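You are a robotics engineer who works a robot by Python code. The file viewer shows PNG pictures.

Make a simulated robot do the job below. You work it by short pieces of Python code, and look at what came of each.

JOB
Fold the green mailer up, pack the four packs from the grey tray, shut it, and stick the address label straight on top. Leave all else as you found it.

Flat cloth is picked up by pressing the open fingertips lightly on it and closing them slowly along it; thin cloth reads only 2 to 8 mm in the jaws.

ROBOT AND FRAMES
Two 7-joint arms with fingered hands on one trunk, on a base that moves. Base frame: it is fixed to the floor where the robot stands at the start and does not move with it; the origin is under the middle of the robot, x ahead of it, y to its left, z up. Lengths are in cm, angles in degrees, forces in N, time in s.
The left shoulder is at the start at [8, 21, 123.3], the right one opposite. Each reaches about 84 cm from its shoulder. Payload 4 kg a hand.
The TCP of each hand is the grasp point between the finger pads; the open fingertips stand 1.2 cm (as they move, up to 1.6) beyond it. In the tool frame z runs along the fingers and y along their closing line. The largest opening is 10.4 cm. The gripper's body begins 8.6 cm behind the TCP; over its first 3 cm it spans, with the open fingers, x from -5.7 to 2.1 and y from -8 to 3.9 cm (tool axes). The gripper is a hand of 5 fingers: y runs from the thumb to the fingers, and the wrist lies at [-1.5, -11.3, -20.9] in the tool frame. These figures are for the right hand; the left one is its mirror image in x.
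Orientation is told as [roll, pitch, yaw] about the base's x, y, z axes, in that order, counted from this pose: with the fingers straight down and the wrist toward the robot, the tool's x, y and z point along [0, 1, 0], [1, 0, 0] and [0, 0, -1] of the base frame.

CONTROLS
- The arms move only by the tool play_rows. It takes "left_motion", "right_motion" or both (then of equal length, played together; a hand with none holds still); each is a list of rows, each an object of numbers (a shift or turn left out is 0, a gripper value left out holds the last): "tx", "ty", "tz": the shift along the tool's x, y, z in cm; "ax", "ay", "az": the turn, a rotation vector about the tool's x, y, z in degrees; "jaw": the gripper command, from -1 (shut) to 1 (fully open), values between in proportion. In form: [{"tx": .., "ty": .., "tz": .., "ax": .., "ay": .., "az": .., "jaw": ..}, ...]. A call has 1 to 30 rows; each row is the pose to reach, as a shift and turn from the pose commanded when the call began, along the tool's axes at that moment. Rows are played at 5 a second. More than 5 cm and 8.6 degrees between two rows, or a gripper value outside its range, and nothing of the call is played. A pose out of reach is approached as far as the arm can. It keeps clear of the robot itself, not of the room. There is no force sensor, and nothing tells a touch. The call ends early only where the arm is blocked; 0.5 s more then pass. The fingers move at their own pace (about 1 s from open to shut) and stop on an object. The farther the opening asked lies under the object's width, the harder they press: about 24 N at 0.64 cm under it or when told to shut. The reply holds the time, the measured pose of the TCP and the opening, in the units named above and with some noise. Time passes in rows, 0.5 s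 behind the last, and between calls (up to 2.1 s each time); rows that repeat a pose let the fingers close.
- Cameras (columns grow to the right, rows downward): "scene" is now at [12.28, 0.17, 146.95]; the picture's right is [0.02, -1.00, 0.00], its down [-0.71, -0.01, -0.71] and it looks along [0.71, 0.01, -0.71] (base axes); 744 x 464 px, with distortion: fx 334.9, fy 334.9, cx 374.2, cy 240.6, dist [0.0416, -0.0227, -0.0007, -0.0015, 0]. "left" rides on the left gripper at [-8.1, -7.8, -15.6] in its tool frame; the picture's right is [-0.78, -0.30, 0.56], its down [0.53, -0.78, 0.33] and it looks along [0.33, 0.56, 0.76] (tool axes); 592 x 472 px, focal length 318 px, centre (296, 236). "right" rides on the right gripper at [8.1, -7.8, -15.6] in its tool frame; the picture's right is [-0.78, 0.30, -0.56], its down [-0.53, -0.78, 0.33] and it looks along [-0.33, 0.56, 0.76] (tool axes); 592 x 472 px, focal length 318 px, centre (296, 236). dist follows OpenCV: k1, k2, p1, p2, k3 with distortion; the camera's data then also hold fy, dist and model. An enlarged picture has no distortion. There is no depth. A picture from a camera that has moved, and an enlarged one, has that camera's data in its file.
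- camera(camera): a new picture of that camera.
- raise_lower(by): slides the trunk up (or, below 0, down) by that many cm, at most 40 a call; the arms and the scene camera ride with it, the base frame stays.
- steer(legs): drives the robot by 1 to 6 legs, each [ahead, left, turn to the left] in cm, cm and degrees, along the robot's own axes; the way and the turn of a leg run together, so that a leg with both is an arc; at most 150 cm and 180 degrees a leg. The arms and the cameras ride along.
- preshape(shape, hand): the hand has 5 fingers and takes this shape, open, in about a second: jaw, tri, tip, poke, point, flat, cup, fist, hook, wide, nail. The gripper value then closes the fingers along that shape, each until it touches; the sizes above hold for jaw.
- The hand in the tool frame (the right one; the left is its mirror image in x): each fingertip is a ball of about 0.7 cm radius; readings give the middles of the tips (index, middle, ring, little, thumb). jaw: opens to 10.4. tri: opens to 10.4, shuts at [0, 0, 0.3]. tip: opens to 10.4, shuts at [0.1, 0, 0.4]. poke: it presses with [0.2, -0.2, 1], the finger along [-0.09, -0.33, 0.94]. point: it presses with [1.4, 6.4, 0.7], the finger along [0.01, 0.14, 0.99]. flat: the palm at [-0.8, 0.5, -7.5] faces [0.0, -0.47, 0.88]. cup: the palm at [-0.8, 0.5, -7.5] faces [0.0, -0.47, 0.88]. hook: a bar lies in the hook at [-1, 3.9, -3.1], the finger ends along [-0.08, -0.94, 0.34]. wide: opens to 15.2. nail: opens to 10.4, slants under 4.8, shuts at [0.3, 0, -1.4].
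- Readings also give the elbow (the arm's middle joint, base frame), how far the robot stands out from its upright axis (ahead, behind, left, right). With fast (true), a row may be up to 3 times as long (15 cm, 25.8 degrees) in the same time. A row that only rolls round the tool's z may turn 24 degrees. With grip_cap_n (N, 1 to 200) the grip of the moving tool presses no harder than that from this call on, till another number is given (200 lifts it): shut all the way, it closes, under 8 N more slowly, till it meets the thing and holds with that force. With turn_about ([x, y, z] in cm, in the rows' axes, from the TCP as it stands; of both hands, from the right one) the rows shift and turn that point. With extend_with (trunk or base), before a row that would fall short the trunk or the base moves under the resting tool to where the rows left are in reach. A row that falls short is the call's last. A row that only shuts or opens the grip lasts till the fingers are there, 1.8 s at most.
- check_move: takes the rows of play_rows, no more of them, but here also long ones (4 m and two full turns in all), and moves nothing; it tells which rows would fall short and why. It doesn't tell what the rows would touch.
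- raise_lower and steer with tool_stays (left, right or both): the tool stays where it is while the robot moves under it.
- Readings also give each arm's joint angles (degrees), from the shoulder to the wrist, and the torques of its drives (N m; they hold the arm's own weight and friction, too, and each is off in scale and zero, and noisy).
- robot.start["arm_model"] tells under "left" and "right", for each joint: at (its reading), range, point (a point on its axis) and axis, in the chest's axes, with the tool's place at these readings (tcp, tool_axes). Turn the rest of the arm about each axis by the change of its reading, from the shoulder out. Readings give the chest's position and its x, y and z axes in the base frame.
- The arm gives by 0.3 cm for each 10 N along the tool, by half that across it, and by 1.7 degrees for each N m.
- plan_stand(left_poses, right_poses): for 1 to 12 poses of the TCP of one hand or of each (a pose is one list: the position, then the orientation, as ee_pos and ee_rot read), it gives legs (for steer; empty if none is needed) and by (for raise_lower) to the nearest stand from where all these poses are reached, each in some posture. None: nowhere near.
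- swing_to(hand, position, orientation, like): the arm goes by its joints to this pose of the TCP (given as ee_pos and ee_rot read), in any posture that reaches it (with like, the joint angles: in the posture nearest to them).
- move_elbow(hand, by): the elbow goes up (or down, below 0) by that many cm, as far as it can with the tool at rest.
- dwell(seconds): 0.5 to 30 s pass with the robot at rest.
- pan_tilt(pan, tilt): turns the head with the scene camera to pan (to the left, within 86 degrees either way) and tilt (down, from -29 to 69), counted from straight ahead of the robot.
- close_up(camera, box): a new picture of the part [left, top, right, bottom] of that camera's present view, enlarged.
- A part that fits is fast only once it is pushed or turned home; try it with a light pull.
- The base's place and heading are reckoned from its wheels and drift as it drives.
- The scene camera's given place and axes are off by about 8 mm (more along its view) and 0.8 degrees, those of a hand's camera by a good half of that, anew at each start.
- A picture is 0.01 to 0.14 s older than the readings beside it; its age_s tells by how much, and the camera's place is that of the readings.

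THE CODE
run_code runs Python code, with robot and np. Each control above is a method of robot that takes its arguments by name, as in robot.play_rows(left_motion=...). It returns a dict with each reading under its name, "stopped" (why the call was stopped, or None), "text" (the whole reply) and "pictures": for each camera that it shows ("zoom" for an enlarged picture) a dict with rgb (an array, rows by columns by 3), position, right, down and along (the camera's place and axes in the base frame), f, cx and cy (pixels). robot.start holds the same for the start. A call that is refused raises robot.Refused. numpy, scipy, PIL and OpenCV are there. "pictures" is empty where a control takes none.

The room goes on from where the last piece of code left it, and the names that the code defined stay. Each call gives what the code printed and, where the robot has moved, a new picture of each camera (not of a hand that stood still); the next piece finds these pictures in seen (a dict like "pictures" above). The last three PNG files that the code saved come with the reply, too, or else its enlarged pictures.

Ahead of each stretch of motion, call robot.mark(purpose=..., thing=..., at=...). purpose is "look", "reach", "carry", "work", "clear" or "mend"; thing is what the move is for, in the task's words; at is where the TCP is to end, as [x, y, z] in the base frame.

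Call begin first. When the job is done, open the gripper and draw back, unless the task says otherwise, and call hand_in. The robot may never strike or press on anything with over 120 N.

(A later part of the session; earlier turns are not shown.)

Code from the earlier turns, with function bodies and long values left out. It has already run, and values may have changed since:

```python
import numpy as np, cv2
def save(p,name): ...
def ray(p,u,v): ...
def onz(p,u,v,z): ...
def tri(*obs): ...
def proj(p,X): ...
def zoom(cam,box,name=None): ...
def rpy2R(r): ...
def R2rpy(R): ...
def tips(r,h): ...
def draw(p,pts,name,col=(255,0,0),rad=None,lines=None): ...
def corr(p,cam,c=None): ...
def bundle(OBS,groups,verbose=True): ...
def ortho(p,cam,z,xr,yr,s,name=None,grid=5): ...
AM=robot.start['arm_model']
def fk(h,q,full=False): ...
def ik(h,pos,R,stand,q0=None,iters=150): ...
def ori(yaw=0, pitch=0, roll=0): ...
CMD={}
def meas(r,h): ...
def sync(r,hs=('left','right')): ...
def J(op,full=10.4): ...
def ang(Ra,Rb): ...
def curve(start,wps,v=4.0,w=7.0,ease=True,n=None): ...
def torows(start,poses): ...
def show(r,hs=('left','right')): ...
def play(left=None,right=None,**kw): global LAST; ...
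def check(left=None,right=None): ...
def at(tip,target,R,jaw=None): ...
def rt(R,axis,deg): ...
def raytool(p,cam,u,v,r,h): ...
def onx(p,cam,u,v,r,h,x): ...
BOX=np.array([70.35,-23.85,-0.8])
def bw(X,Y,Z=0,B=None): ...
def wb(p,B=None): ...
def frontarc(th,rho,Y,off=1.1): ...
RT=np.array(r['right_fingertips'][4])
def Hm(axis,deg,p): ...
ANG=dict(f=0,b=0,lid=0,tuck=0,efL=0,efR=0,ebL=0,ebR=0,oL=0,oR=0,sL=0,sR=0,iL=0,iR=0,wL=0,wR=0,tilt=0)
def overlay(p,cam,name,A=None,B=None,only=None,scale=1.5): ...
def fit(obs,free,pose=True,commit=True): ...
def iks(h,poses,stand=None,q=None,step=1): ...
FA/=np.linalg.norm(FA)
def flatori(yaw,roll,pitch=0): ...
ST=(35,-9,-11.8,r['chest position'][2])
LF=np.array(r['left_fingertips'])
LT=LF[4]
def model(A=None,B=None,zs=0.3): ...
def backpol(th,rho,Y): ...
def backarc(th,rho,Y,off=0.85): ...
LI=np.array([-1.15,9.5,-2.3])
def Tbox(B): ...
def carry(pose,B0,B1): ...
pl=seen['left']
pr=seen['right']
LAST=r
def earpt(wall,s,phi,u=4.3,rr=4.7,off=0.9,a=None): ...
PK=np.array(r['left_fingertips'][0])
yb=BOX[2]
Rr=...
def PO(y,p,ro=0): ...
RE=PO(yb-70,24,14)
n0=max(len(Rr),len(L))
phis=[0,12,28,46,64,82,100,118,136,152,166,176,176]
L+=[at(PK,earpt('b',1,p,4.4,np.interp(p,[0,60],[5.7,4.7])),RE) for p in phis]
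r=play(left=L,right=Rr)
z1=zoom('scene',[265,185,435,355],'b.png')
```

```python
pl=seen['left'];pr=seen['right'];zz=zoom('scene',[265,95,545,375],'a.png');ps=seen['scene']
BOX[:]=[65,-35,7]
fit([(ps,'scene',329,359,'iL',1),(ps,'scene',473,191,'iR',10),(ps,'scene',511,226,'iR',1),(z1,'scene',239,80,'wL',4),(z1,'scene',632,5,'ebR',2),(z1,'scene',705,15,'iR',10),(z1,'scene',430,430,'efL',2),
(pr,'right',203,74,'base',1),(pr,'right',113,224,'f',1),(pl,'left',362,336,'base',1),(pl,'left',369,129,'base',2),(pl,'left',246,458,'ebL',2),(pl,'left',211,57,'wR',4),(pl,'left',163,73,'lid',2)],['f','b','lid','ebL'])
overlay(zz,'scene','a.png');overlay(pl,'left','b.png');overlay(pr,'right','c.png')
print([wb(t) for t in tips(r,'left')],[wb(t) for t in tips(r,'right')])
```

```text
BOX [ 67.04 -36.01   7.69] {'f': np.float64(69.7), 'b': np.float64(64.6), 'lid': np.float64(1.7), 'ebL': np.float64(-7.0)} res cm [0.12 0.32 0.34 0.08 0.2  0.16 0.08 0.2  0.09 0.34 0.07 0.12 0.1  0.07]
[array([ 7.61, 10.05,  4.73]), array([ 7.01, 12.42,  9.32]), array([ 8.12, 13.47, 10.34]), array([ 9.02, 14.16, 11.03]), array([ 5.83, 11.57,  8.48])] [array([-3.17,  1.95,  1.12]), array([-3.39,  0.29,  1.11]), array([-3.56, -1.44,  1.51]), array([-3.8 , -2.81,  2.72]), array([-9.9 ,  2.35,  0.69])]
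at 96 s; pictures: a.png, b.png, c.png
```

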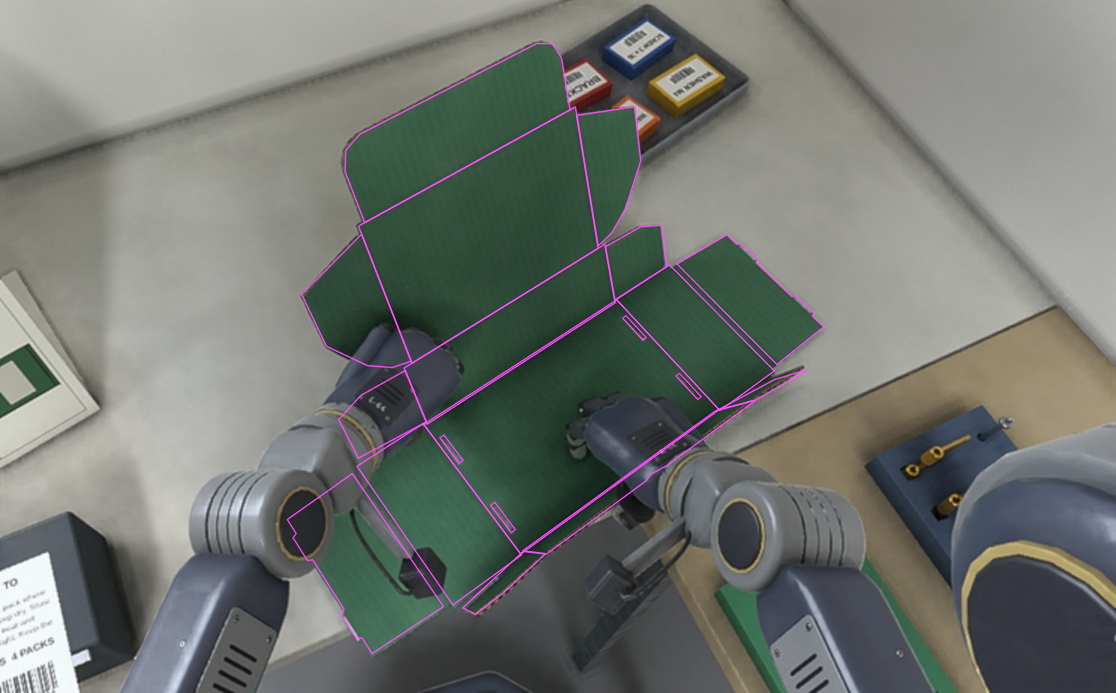

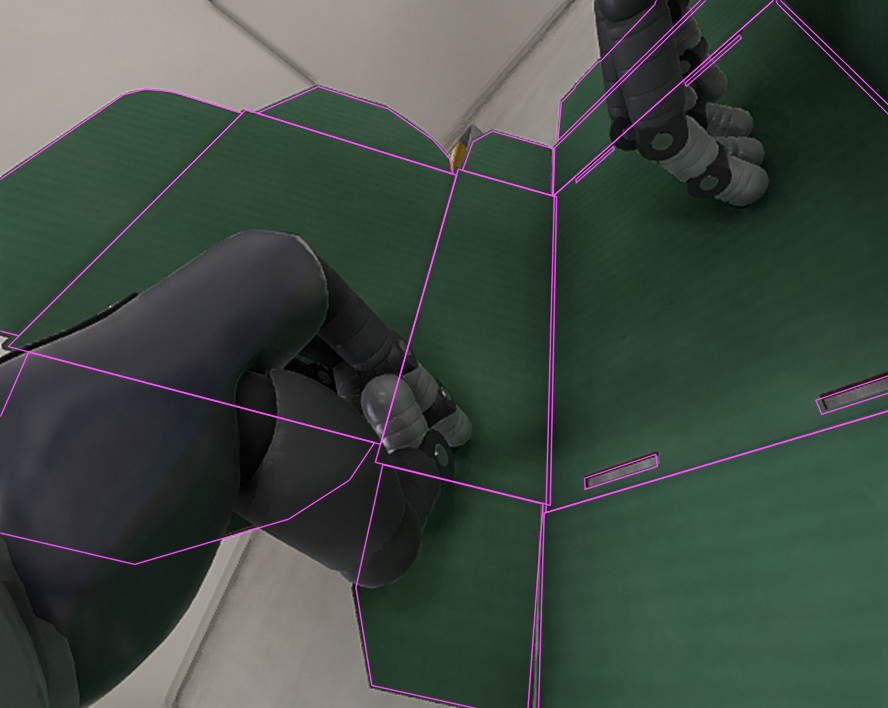

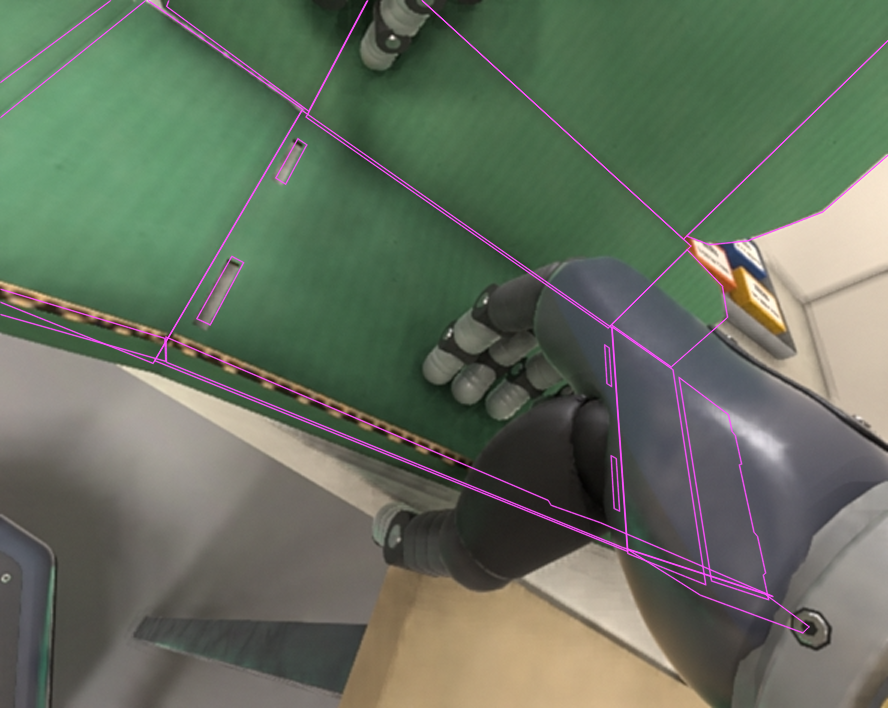

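```python
yb=BOX[2];RE=PO(yb-72,24,14)
L=curve(CMD['left'],[at(PK,bw(5.8,15,6.5),RE),at(PK,bw(8.3,21.3,6.5),RE),at(PK,earpt('b',1,-14,4.5,6.0)+[0.2,1.8,0.3],RE)],v=3.2,ease=False)
L+=[at(PK,earpt('b',1,p,4.4,np.interp(p,[0,60],[5.7,4.7])),RE) for p in [-12]+phis]
print(len(L));check(left=L)
robot.mark(purpose='mend',thing='green mailer left back ear',at=list(L[-1][0]))
r=play(left=L);print([wb(t) for t in tips(r,'left')],[wb(t) for t in tips(r,'right')],r['left_joint torques'],r['right_joint torques'])
z1=zoom('scene',[265,185,435,355],'b.png');pr=robot.camera(camera='right')['pictures']['right'];save(pr,'a.png')
```

```text
20
every row is in reach
left fingertips at the last pose, as now bent (base frame): [[73.9, -28.0, 84.7], [72.9, -25.9, 89.3], [73.7, -24.6, 90.3], [74.4, -23.7, 91.0], [71.9, -26.9, 88.5]]
t 100.6 stopped None chest z 130.24
  left [ 74.14 -27.88  85.1 ] [14.0, -23.9, -64.3] err [ 0.07 -0.09  0.2 ] 0.1deg w 0.0 elbow [43.23, 10.44, 100.26] q [36.5, -4.7, -74.8, 85.4, -2.0, -21.8, -17.4]
[array([8.13, 6.79, 4.88]), array([7.15, 9.27, 9.34]), array([ 8.15, 10.42, 10.35]), array([ 8.98, 11.2 , 11.05]), array([6.08, 8.46, 8.42])] [array([-3.15,  1.83,  1.18]), array([-3.36,  0.22,  1.09]), array([-3.58, -1.46,  1.53]), array([-3.83, -2.83,  2.74]), array([-9.84,  2.32,  0.8 ])] [-0.21, -0.08, 0.1, 6.58, 0.07, 1.23, -0.1] [-0.89, -3.36, 0.59, 1.42, -0.17, -0.86, -0.12]
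at 101 s; pictures: scene, left, b.png, a.png
```

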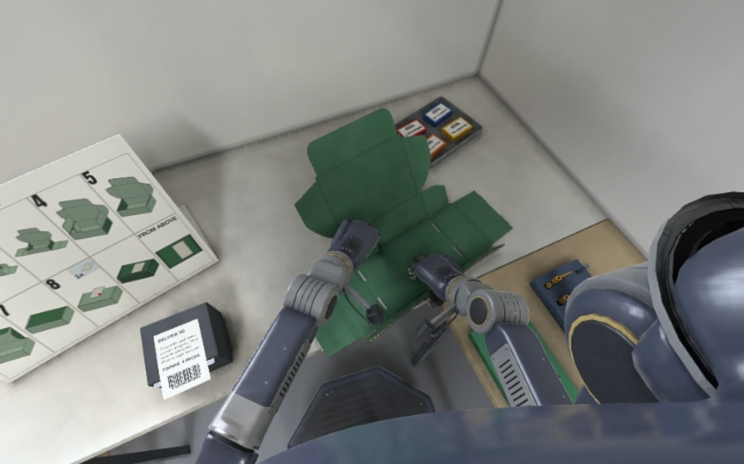

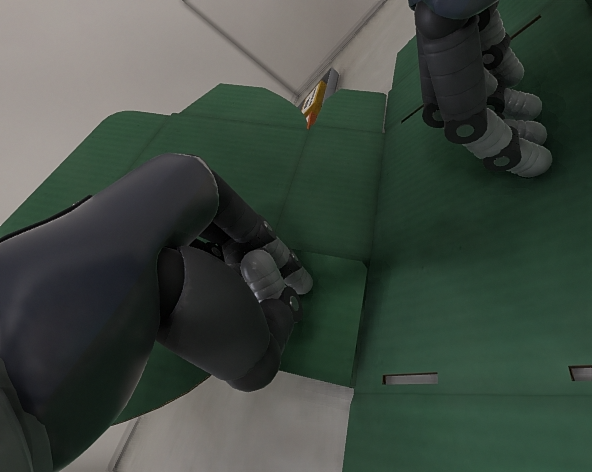

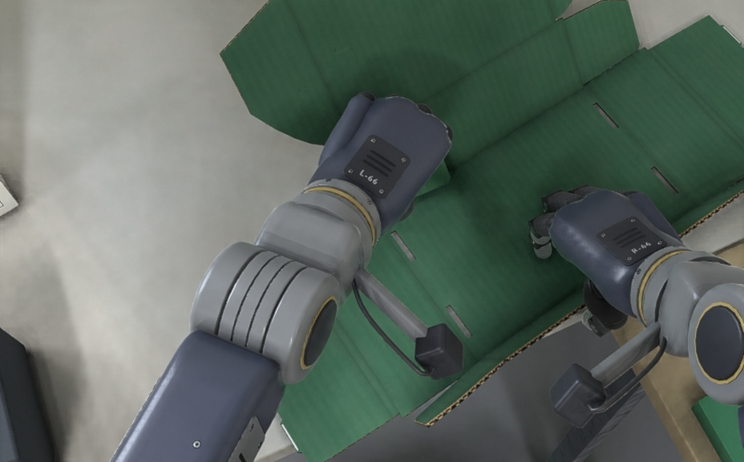

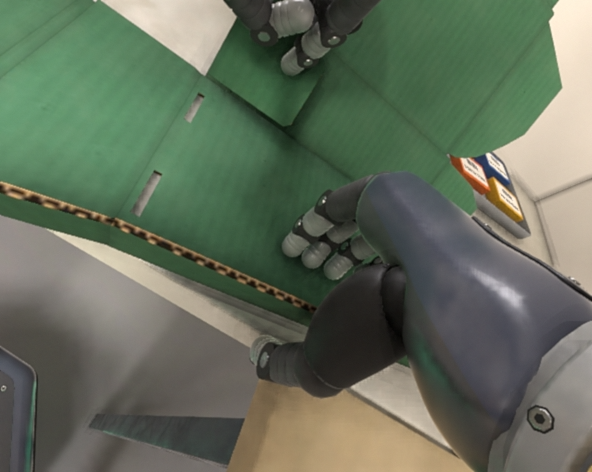

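```python
RE2=PO(yb-98,24,0)
L=[at(PK,earpt('b',1,p,u,4.7,a=61),RE) for p,u in ((150,4.4),(125,4.5),(100,4.8),(78,5.2))]
L+=curve(L[-1],[at(PK,bw(1.5,17.5,8.5),PO(yb-80,24,9)),at(PK,bw(-6.5,21,8.5),PO(yb-93,24,2)),at(PK,bw(-11.3,19,6),RE2),at(PK,earpt('f',1,-20,4.5,5.3,a=70),RE2)],v=3.2,ease=False)
L+=[at(PK,earpt('f',1,p,4.4,np.interp(p,[0,60,170],[5.2,4.7,4.3]),a=71),RE2) for p in [-6,10,28,46,64,82,100,118,136,152,166,174,174]]
print(len(L),wb(L[-1][0]));check(left=L);iks('left',L,step=5)
```

```text
25 [-7.21  7.58  4.96]
every row is in reach
left fingertips at the last pose, as now bent (base frame): [[58.7, -29.9, 84.9], [59.8, -27.3, 89.3], [61.4, -26.7, 90.0], [62.6, -26.2, 90.4], [58.3, -27.5, 88.7]]
[ 72.57 -26.97  85.77] q [ 27. -11. -61.  90.   3. -23. -29.] e 0.0 elb [ 40.  10. 101.] wrist [ 61. -12. 100.]
[ 66.39 -17.97  88.74] q [ -6. -26. -15. 110.  43. -38. -69.] e 0.0 elb [ 33.  15. 104.] wrist [ 59.  -1. 103.]
[ 53.54 -18.71  85.72] q [-21. -31.  -8. 107.  59. -47. -82.] e 0.0 elb [ 33.  20. 106.] wrist [ 55.   0. 100.]
[ 59.19 -21.16  85.45] q [-22. -19.  -5. 100.  58. -52. -78.] e 0.0 elb [ 38.  17. 103.] wrist [ 61.  -2. 100.]
[ 60.9  -27.54  85.73] q [-24.  -8. -13.  93.  52. -46. -67.] e 0.0 elb [ 43.  14. 101.] wrist [ 62.  -9. 100.]
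at 101 s; pictures: scene
```

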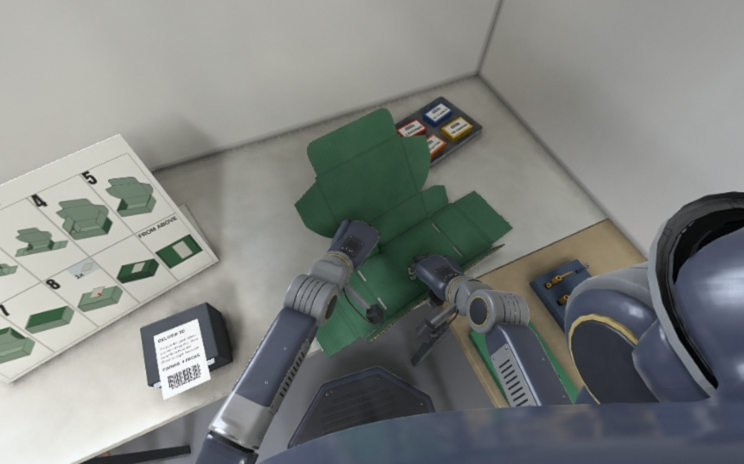

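```python
robot.mark(purpose='work',thing='green mailer left front ear',at=list(L[-1][0]))
r=play(left=L);print([wb(t) for t in tips(r,'left')],[wb(t) for t in tips(r,'right')],r['left_joint torques'],r['right_joint torques'])
z1=zoom('scene',[285,215,455,385],'b.png');pr=robot.camera(camera='right')['pictures']['right'];save(pr,'a.png')
```

```text
t 106.2 stopped None chest z 130.25
  left [ 59.07 -29.59  85.21] [0.2, -23.9, -90.2] err [ 0.18 -0.14  0.25] 0.3deg w 0.0 elbow [42.52, 13.4, 100.85] q [-16.9, -7.0, -24.8, 90.5, 48.6, -41.6, -63.2]
[array([-7.41,  7.06,  4.94]), array([-5.83,  9.61,  9.38]), array([-4.19, 10.03, 10.07]), array([-2.95, 10.24, 10.52]), array([-7.33,  9.51,  8.76])] [array([-3.03,  1.87,  1.03]), array([-3.23,  0.26,  1.03]), array([-3.43, -1.52,  1.42]), array([-3.68, -2.89,  2.63]), array([-9.8 ,  2.27,  0.51])] [-0.05, 2.51, -0.29, 6.34, 0.89, 0.35, -0.07] [-0.45, -4.56, 0.25, 1.18, -0.24, -0.99, 0.03]
at 106 s; pictures: scene, left, b.png, a.png
```

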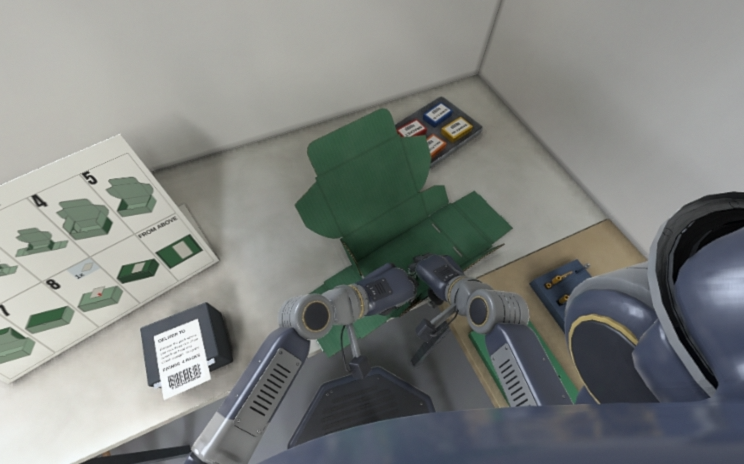

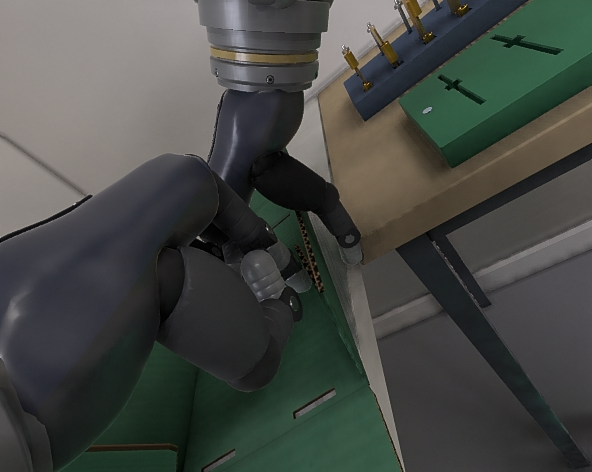

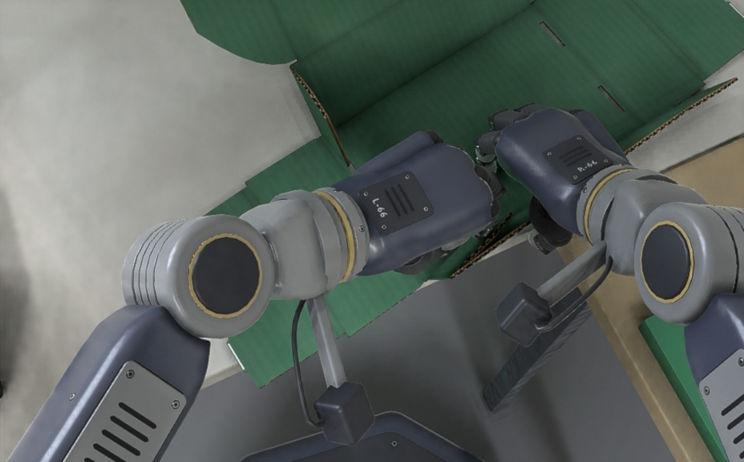

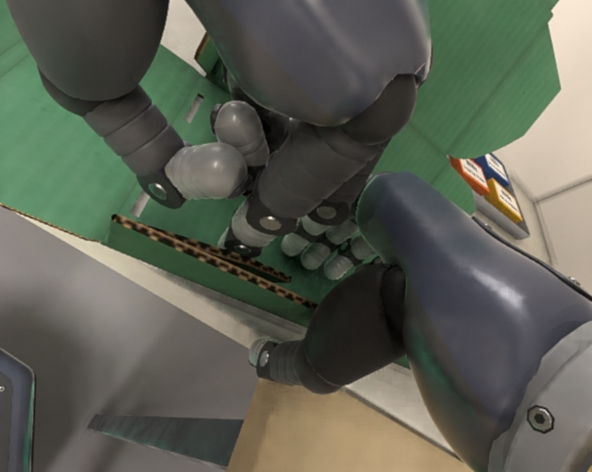

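```python
L=[at(PK,earpt('f',1,p,u,4.6,a=69),RE2) for p,u in ((150,4.4),(125,4.5),(100,4.7),(76,5.0))]
L+=curve(L[-1],[(bw(-5,24,8.5),ori(-88,14)),([62,5,90],ori(-85,2))],v=4,ease=False)
check(left=L);iks('left',L[-1:])
robot.mark(purpose='clear',thing='green mailer left front ear',at=list(L[-1][0]))
r=play(left=L)
z1=zoom('scene',[265,115,535,385],'b.png')
```

```text
every row is in reach
left fingertips at the last pose, as now bent (base frame): [[61.8, 4.6, 89.8], [62.9, 5.5, 94.9], [64.4, 6.0, 95.7], [65.6, 6.3, 96.3], [61.4, 5.4, 94.3]]
[62.  5. 90.] q [-27. -32.  42. 121.  60. -89. -80.] e 0.0 elb [ 33.  20. 106.] wrist [ 62.  17. 110.]
t 109.2 stopped None chest z 130.25
  left [61.83  5.02 90.08] [-0.2, -2.2, -84.9] err [-0.17  0.02  0.08] 0.3deg w 0.0 elbow [33.33, 13.45, 103.82] q [-5.4, -24.6, 29.9, 121.1, 51.9, -99.5, -86.7]
at 109 s; pictures: scene, left, b.png
```

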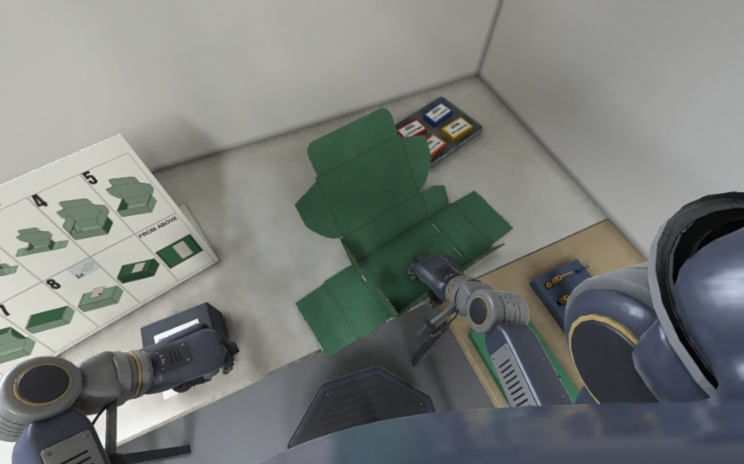

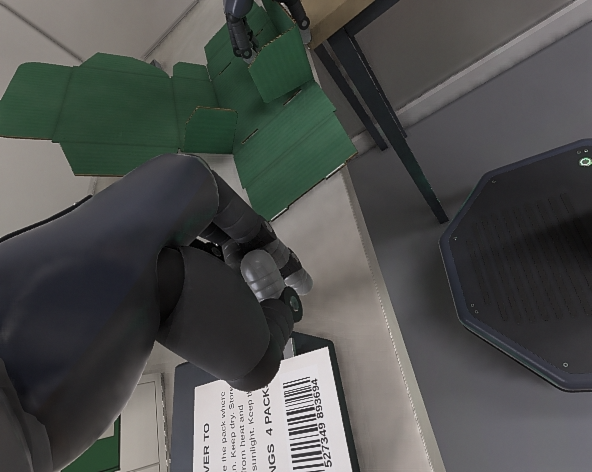

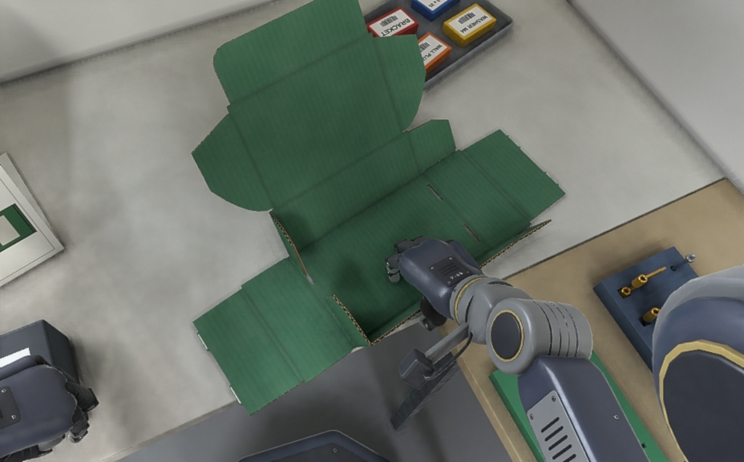

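```python
import inspect
print(BOX, ANG, ST)
P={c:robot.camera(camera=c)['pictures'][c] for c in ['scene','left','right']}
for c in P: save(P[c]['rgb'] if False else P[c], c+'.png') if False else None
from PIL import Image
for c in P: Image.fromarray(P[c]['rgb']).save(c+'.png')
```

```text
[ 67.04 -36.01   7.69] {'f': np.float64(69.69730525020199), 'b': np.float64(64.63076605901071), 'lid': np.float64(1.6689684099878261), 'tuck': 0, 'efL': -7, 'efR': -7, 'ebL': np.float64(-6.986569770878079), 'ebR': np.float64(-0.2698514764794538), 'oL': 0, 'oR': 0, 'sL': 0, 'sR': 0, 'iL': 0, 'iR': 0, 'wL': 0, 'wR': 0, 'tilt': 0, 'tiltF': 0, 'dz': 0, 'rollx': 0} (35, -9, -11.8, 130.23)
at 109 s; pictures: scene.png, left.png, right.png
```

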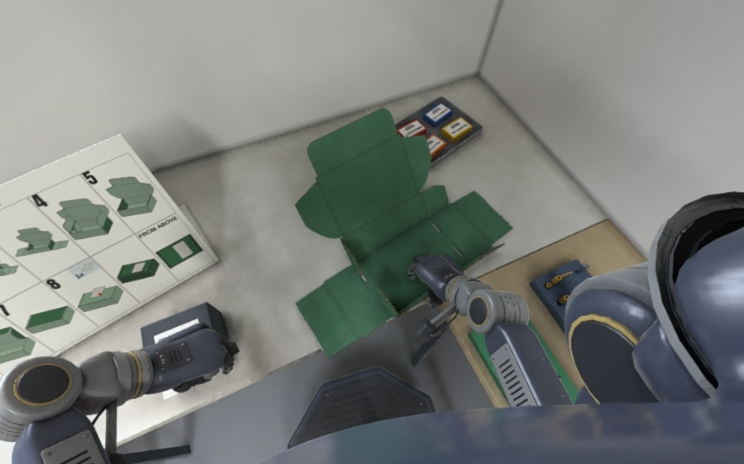

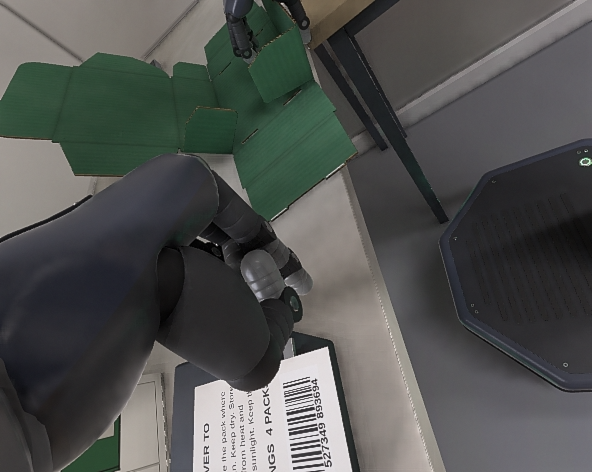

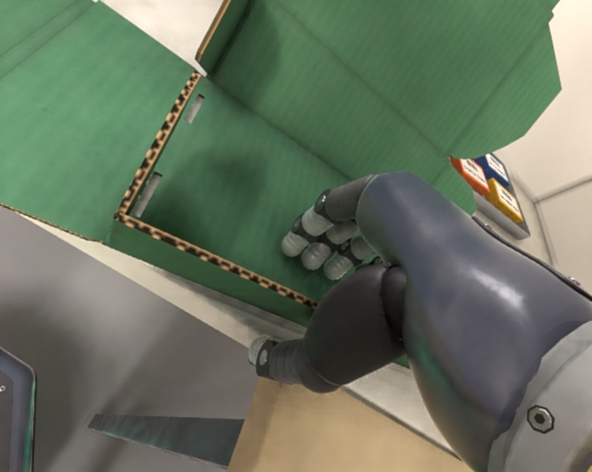

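```python
ANG['efL']=83;ANG['ebL']=83
for c in P: overlay(P[c],c,c+'.png',scale=2 if c=='scene' else 1.7)
print(CMD)
```

```text
{'left': (array([62.,  5., 90.]), array([[ 1.  ,  0.09,  0.  ],
       [ 0.09, -1.  , -0.03],
       [ 0.  ,  0.03, -1.  ]])), 'right': (array([ 60.33, -35.02,  80.55]), array([[-0.  ,  1.  ,  0.07],
       [ 1.  ,  0.  ,  0.  ],
       [ 0.  ,  0.07, -1.  ]]))}
at 109 s; pictures: scene.png, left.png, right.png
```

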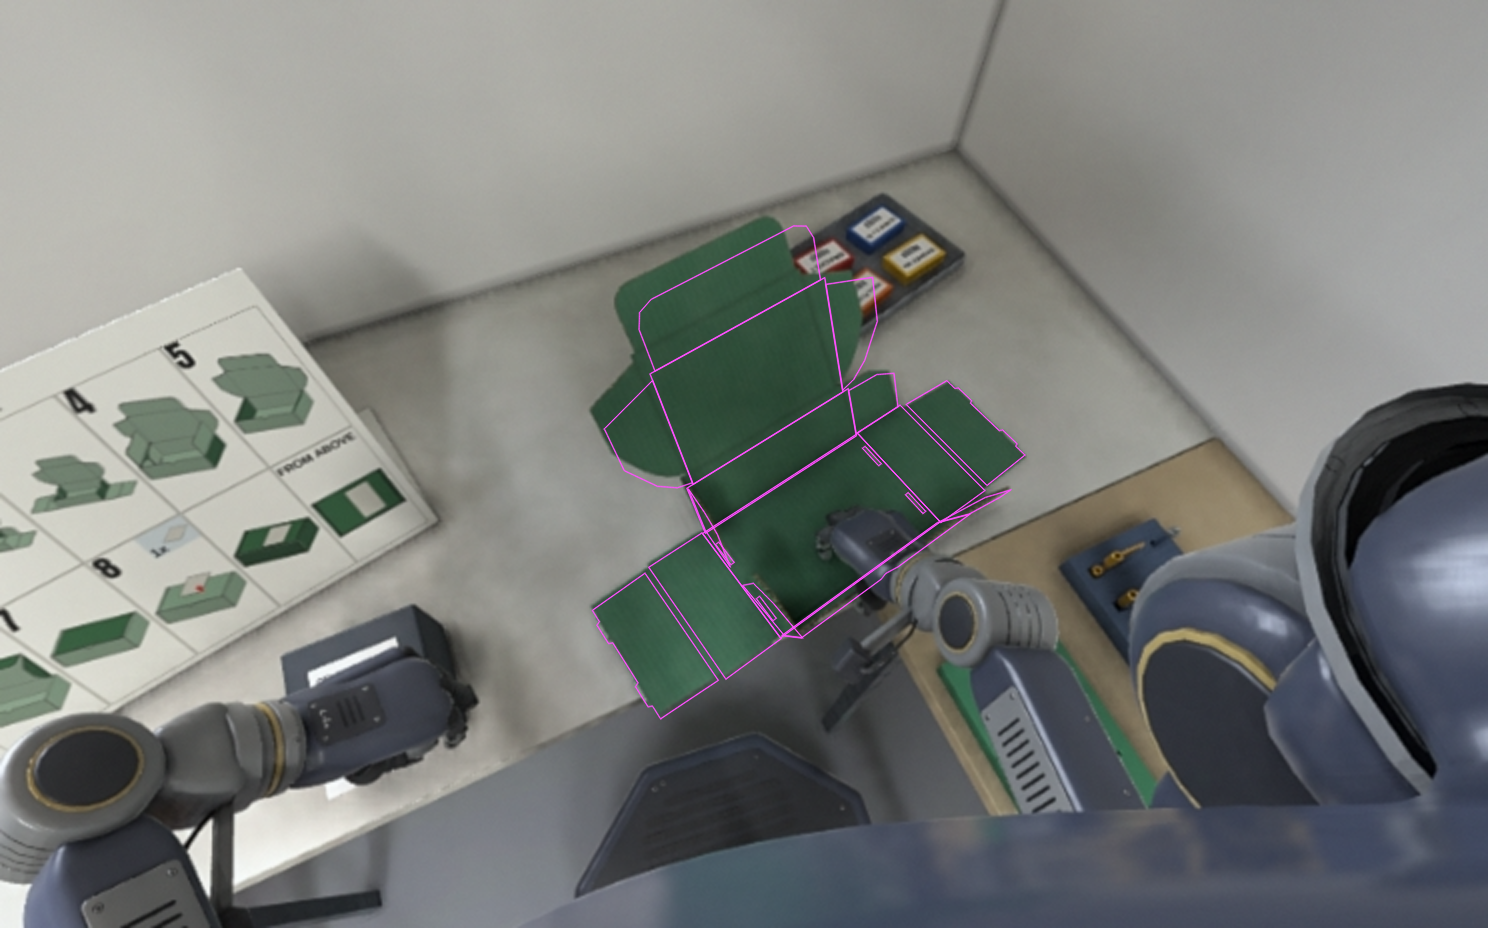

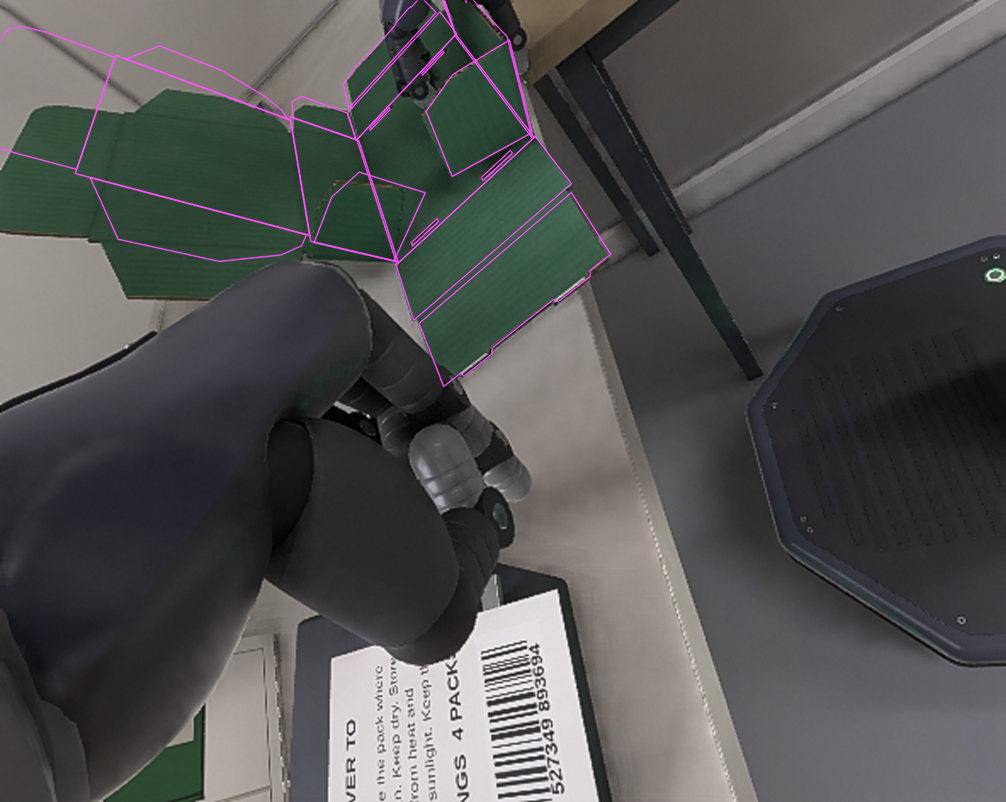

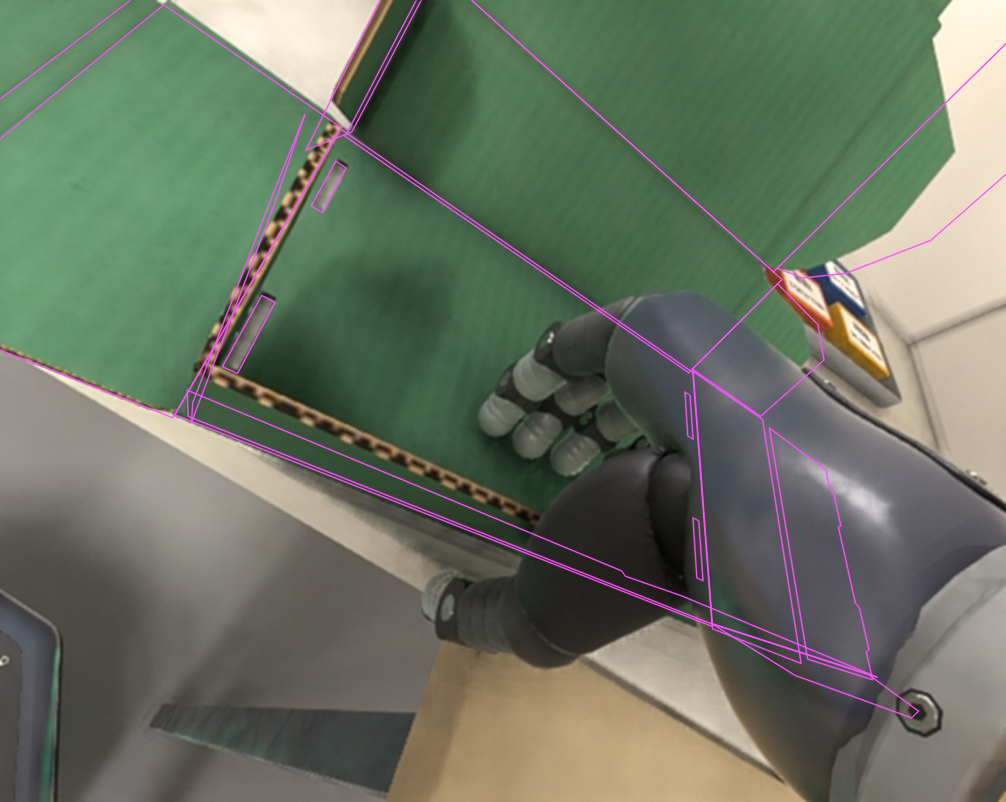

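```python
Z1=zoom('scene',[280,95,530,365],'z1.png')
Z2=zoom('left',[0,0,380,260],'z2.png')
print(Z1['rgb'].shape,Z2['rgb'].shape)
```

```text
(462, 744, 3) (472, 592, 3)
at 109 s; pictures: z1.png, z2.png
```

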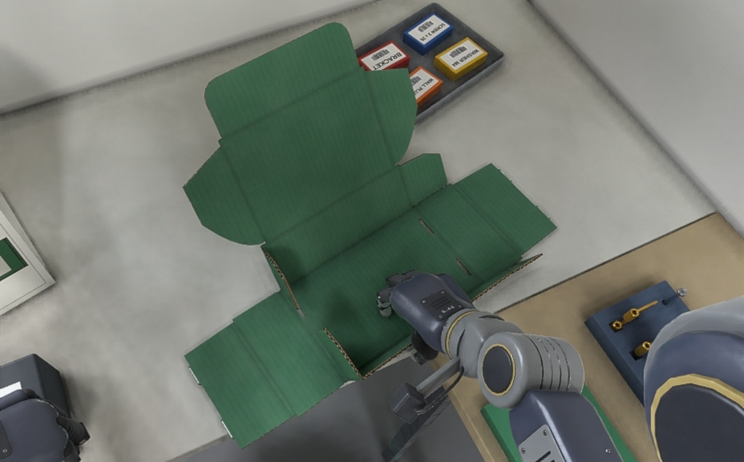

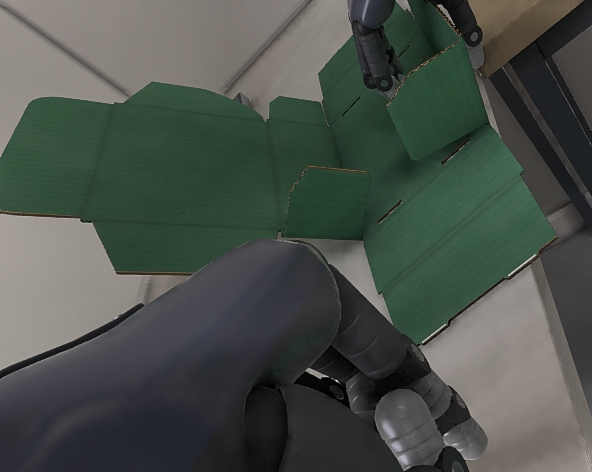

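```python
fit([(Z1,'scene',185,356,'iL',10),(Z1,'scene',241,448,'iL',1),(Z1,'scene',493,164,'iR',10),(Z1,'scene',557,228,'iR',1),
(Z1,'scene',183,188,'wL',4),(Z1,'scene',409,69,'wR',4),(Z1,'scene',361,376,'f',1),
(Z2,'left',117,273,'wL',4),(Z2,'left',153,82,'wR',4),(Z2,'left',305,168,'ebL',2),(Z2,'left',370,172,'ebL',1),(Z2,'left',387,103,'efL',2),(Z2,'left',413,160,'efL',1),(Z2,'left',459,43,'f',1)],['f','b','lid','efL','ebL'])
overlay(Z1,'scene','z1.png',scale=1.7);overlay(Z2,'left','z2.png',scale=1.7);overlay(P['right'],'right','right.png',scale=1.5)
```

```text
BOX [ 66.82 -36.11   6.52] {'f': np.float64(74.8), 'b': np.float64(51.4), 'lid': np.float64(-0.1), 'efL': np.float64(93.4), 'ebL': np.float64(82.5)} res cm [0.05 0.18 0.06 0.38 0.12 0.27 0.26 0.25 0.35 0.07 0.07 0.31 0.08 0.49]
at 109 s; pictures: z1.png, z2.png, right.png
```

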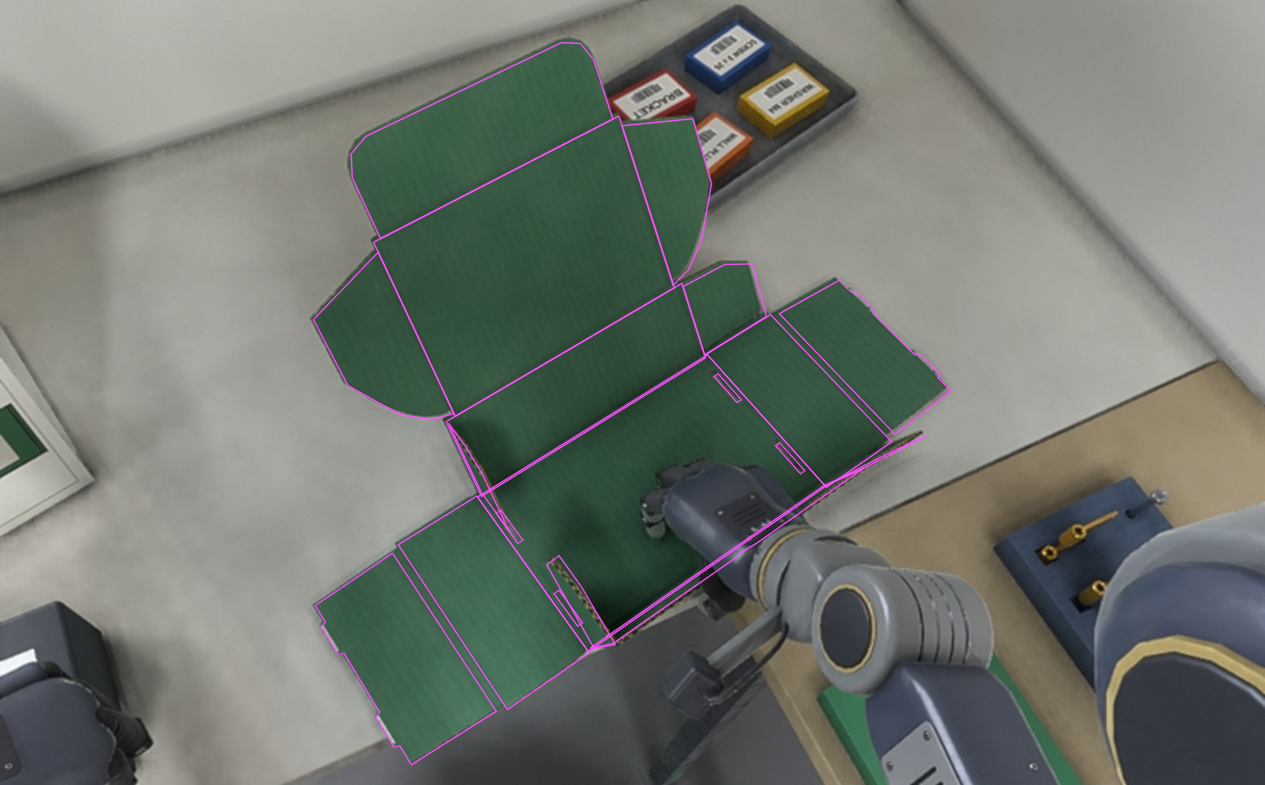

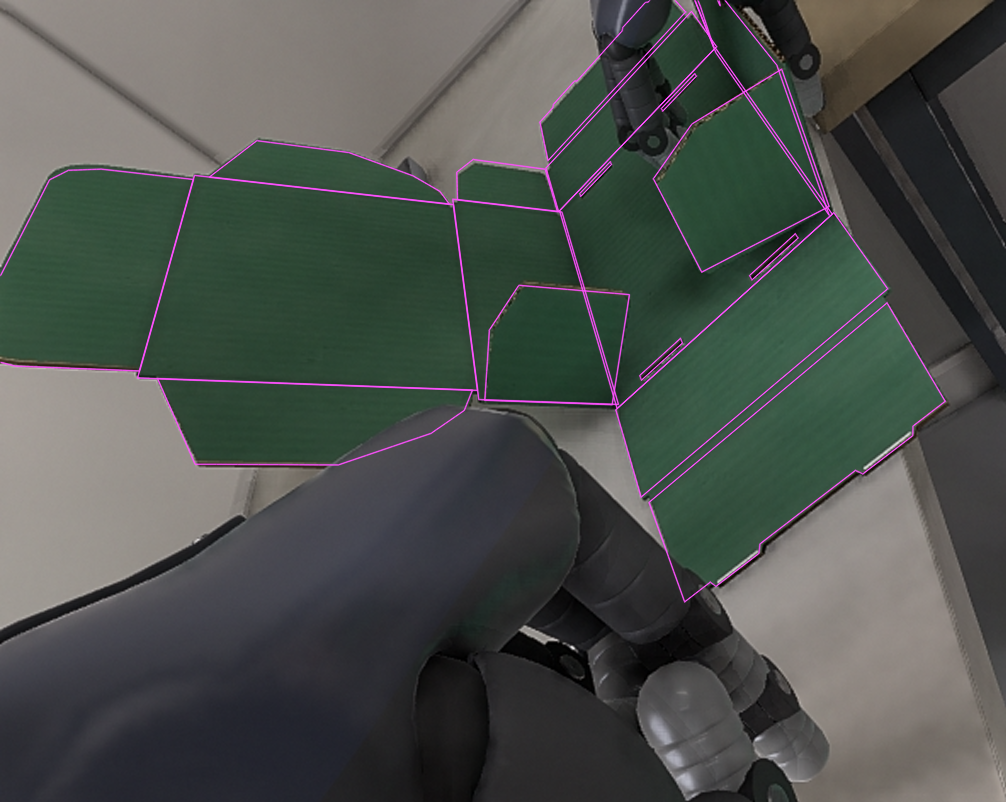

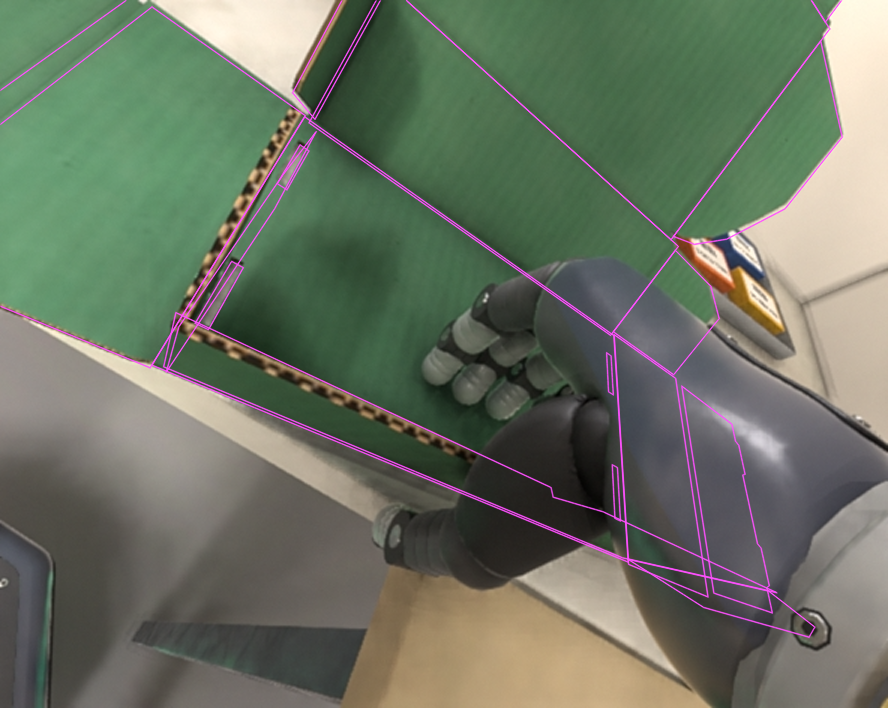

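```python
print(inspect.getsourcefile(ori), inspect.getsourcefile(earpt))
print(FA,LF,LI,LT,PK,RT)
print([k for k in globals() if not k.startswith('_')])
print(LAST['text'])
```

```text
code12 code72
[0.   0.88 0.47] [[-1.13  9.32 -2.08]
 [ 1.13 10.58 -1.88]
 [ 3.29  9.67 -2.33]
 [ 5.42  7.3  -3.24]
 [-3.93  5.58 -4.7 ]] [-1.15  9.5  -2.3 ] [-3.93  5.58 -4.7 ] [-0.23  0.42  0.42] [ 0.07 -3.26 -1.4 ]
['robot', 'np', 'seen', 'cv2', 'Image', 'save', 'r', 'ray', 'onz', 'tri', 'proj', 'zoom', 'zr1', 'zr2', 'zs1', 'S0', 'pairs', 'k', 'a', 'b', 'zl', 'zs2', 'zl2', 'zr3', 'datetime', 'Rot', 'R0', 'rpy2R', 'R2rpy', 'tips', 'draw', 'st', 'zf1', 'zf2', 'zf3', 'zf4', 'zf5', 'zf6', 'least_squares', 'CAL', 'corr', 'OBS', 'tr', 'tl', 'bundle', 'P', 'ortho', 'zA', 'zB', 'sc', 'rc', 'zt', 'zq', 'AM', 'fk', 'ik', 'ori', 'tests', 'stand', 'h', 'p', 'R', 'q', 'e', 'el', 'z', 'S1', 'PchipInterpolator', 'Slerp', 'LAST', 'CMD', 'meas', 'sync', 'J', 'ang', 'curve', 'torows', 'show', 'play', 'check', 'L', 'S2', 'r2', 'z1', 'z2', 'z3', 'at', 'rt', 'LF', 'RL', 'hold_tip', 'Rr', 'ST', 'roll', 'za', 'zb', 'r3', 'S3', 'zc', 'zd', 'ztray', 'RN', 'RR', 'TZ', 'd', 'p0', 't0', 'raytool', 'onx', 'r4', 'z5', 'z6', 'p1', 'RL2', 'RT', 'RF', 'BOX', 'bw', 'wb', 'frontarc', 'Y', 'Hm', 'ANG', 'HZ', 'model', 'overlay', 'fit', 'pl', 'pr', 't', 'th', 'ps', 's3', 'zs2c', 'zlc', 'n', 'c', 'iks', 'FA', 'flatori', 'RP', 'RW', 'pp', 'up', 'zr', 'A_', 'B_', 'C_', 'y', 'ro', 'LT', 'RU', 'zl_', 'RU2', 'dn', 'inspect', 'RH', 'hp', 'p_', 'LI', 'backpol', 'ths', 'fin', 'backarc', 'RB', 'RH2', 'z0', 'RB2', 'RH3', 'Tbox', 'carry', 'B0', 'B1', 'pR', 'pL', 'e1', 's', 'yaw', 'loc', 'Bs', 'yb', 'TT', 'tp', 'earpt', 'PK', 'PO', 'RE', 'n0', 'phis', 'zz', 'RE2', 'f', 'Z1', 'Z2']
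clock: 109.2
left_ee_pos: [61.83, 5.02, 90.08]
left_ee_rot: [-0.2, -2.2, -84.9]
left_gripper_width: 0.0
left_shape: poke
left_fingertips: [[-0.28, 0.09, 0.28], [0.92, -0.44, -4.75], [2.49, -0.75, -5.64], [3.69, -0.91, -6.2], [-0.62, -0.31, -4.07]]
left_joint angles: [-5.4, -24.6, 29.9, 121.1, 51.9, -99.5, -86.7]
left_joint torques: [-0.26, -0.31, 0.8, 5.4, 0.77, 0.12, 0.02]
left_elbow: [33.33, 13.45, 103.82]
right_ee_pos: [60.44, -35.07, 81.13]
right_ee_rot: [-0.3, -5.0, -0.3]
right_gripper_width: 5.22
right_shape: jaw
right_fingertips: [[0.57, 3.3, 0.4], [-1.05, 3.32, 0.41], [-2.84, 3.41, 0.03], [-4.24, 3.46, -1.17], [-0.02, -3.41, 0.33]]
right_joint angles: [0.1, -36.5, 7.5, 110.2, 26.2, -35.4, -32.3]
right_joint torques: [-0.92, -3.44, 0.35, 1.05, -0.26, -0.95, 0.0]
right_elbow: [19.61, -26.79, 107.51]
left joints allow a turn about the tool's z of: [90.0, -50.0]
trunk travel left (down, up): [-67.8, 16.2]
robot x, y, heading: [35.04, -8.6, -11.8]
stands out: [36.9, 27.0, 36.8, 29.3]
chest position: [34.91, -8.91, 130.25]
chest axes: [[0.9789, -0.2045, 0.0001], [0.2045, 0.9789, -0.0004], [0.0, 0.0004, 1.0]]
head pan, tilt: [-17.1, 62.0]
at 109 s; pictures: none, as the robot has not moved
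```

```python
import linecache
def sidearc(s,th,rho,X,off=0.85):
    t=np.radians(th);return bw(X,s*(11.55+rho*np.cos(t)+off*np.sin(t)),0.15+rho*np.sin(t)-off*np.cos(t))
# crude hand model (left-hand x sign), spheres: centre, radius
def handsph(shape,h,tipsT=None):
    S=[]
    for x in (-1.2,1.1,3.3,4.6):
        S+= [((x,2.3,-8.0),1.3),((x,-0.5,-9.8),1.6),((x*0.7+0.4,-3.3,-11.5),2.0)]
    S+=[((1.5,-6,-14),3.2),((1.5,-8.5,-17.5),3.6),((1.5,-11.3,-20.9),4.2),((-8.1,-7.8,-15.6),2.3),((-4,-8.5,-17),1.2),((-1.2,-2.8,-8.5),2.0)]
    if tipsT is not None:
        T=np.array(tipsT,float).copy()
        if h=='right': T[:,0]*=-1
        for i,x in enumerate((-1.2,1.1,3.3,4.6)):
            for u in (0,0.33,0.66): S.append((T[i]*(1-u)+u*np.array([x,2.3,-8.0]),0.75+0.6*u))
        for u in (0,0.33,0.66): S.append((T[4]*(1-u)+u*np.array([-1.2,-2.8,-8.5]),0.8+u))
    C=np.array([s[0] for s in S],float);Rr_=np.array([s[1] for s in S])
    if h=='right': C[:,0]*=-1
    return C,Rr_
def boxdist(C,Rd,lo,hi):
    d=np.maximum(np.maximum(np.array(lo)-C,C-np.array(hi)),0);return (np.linalg.norm(d,axis=1)-Rd)
OBST={'disp':([62.3,5,80],[77,17,87.5]),'board':([10,-51,80],[47,-36.5,83.3]),'rack':([30,-66,80],[52,-51,88])}
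def clear(h,rows,tipsT):
    C,Rd=handsph(None,h,tipsT);out={k:99 for k in OBST};low=99
    for a in rows:
        W=C@a[1].T+a[0]
        for k,(lo,hi) in OBST.items(): out[k]=min(out[k],boxdist(W,Rd,lo,hi).min())
        low=min(low,(W[:,2]-Rd).min()-80)
    print(h,{k:round(v,1) for k,v in out.items()},'lowest',round(low,2))
yb=BOX[2]
RU=flatori(yb-70,0,15);LM=LF[1]
print((LF-LM)@RU.T)
La=curve(CMD['left'],[at(LM,[59.6,-7,90],flatori(-68,0,8)),at(LM,bw(-5.3,28.6,2.2),RU)],v=3.2,w=6)
Lb=curve(La[-1],[at(LM,bw(-4.2,25.3,1.15),RU),at(LM,bw(-3,21.5,1.05),RU)],v=2.2)
Lc=curve(Lb[-1],[at(LM,sidearc(1,t,r_,-2.6),RU) for t,r_ in ((20,9.9),(35,9.7),(50,9.5),(65,9.3),(80,9.2),(95,9.2))],v=1.8)
clear('left',La+Lb+Lc,LF)
RP=ori(yb+4,8)
pp=bw(-7.7,1.5,2.3)
Ra=curve(CMD['right'],[(pp,RP)],v=1.2,w=4,ease=False)
Rb=curve((pp,RP),[(bw(-7.0,1.5,5.4),RP),(bw(-5.4,1.5,8.4),RP)],v=1.8)
check(left=La+Lb+Lc,right=Ra+Rb);iks('left',La+Lb+Lc,step=3);print(len(La),len(Lb),len(Lc),len(Ra),len(Rb))
print(AM['left']['range'],AM['right']['range'])
```

```text
[[-2.59  0.13 -0.13]
 [ 0.    0.    0.  ]
 [ 1.49  1.86  0.2 ]
 [ 2.27  5.07  0.46]
 [-7.01  2.71  1.43]]
left {'disp': np.float64(4.5), 'board': np.float64(17.7), 'rack': np.float64(26.8)} lowest 0.17
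every row is in reach
left fingertips at the last pose, as now bent (base frame): [[57.5, -17.1, 84.7], [57.7, -15.0, 89.4], [58.9, -13.8, 90.2], [59.8, -12.9, 90.8], [56.5, -15.9, 88.9]]
right fingertips at the last pose, as now bent (base frame): [[64.3, -34.0, 88.5], [64.6, -35.7, 88.5], [65.0, -37.3, 88.9], [65.1, -38.7, 90.1], [57.9, -35.8, 87.7]]
[60.78  4.59 89.89] q [-23. -36.  38. 123.  60. -85. -80.] e 0.0 elb [ 31.  20. 107.] wrist [ 61.  17. 110.]
[54.75  2.07 86.71] q [  5. -53.  16. 122.  62. -67. -94.] e 0.0 elb [ 22.  12. 114.] wrist [ 51.  16. 106.]
[52.98  0.13 79.12] q [  11.  -51.   11.  103.   73.  -59. -114.] e 0.0 elb [ 23.  10. 113.] wrist [47. 15. 97.]
[54.03 -2.42 76.72] q [  10.  -48.    6.   98.   74.  -53. -115.] e 0.0 elb [ 24.  10. 111.] wrist [48. 13. 94.]
[56.04 -6.89 76.5 ] q [   5.  -44.   -2.   97.   69.  -42. -105.] e 0.0 elb [ 25.  13. 110.] wrist [50.  8. 94.]
[56.56 -7.81 79.59] q [ -2. -45.  -3. 104.  64. -38. -93.] e 0.0 elb [ 25.  16. 111.] wrist [51.  7. 97.]
[ 56.88 -10.79  82.92] q [ -7. -45.  -9. 111.  49. -34. -75.] e 0.0 elb [ 26.  17. 110.] wrist [ 51.   4. 100.]
[ 57.35 -14.9   84.62] q [ -5. -41. -18. 112.  32. -33. -58.] e 0.0 elb [ 27.  17. 109.] wrist [ 51.   0. 102.]
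8 5 11 3 6
[[-107.0, 107.0], [-66.0, 124.0], [-147.0, 147.0], [2.0, 147.0], [-164.0, 164.0], [-115.0, 115.0], [-172.0, 172.0]] [[-107.0, 107.0], [-66.0, 124.0], [-147.0, 147.0], [2.0, 147.0], [-164.0, 164.0], [-115.0, 115.0], [-172.0, 172.0]]
at 109 s; pictures: scene
```

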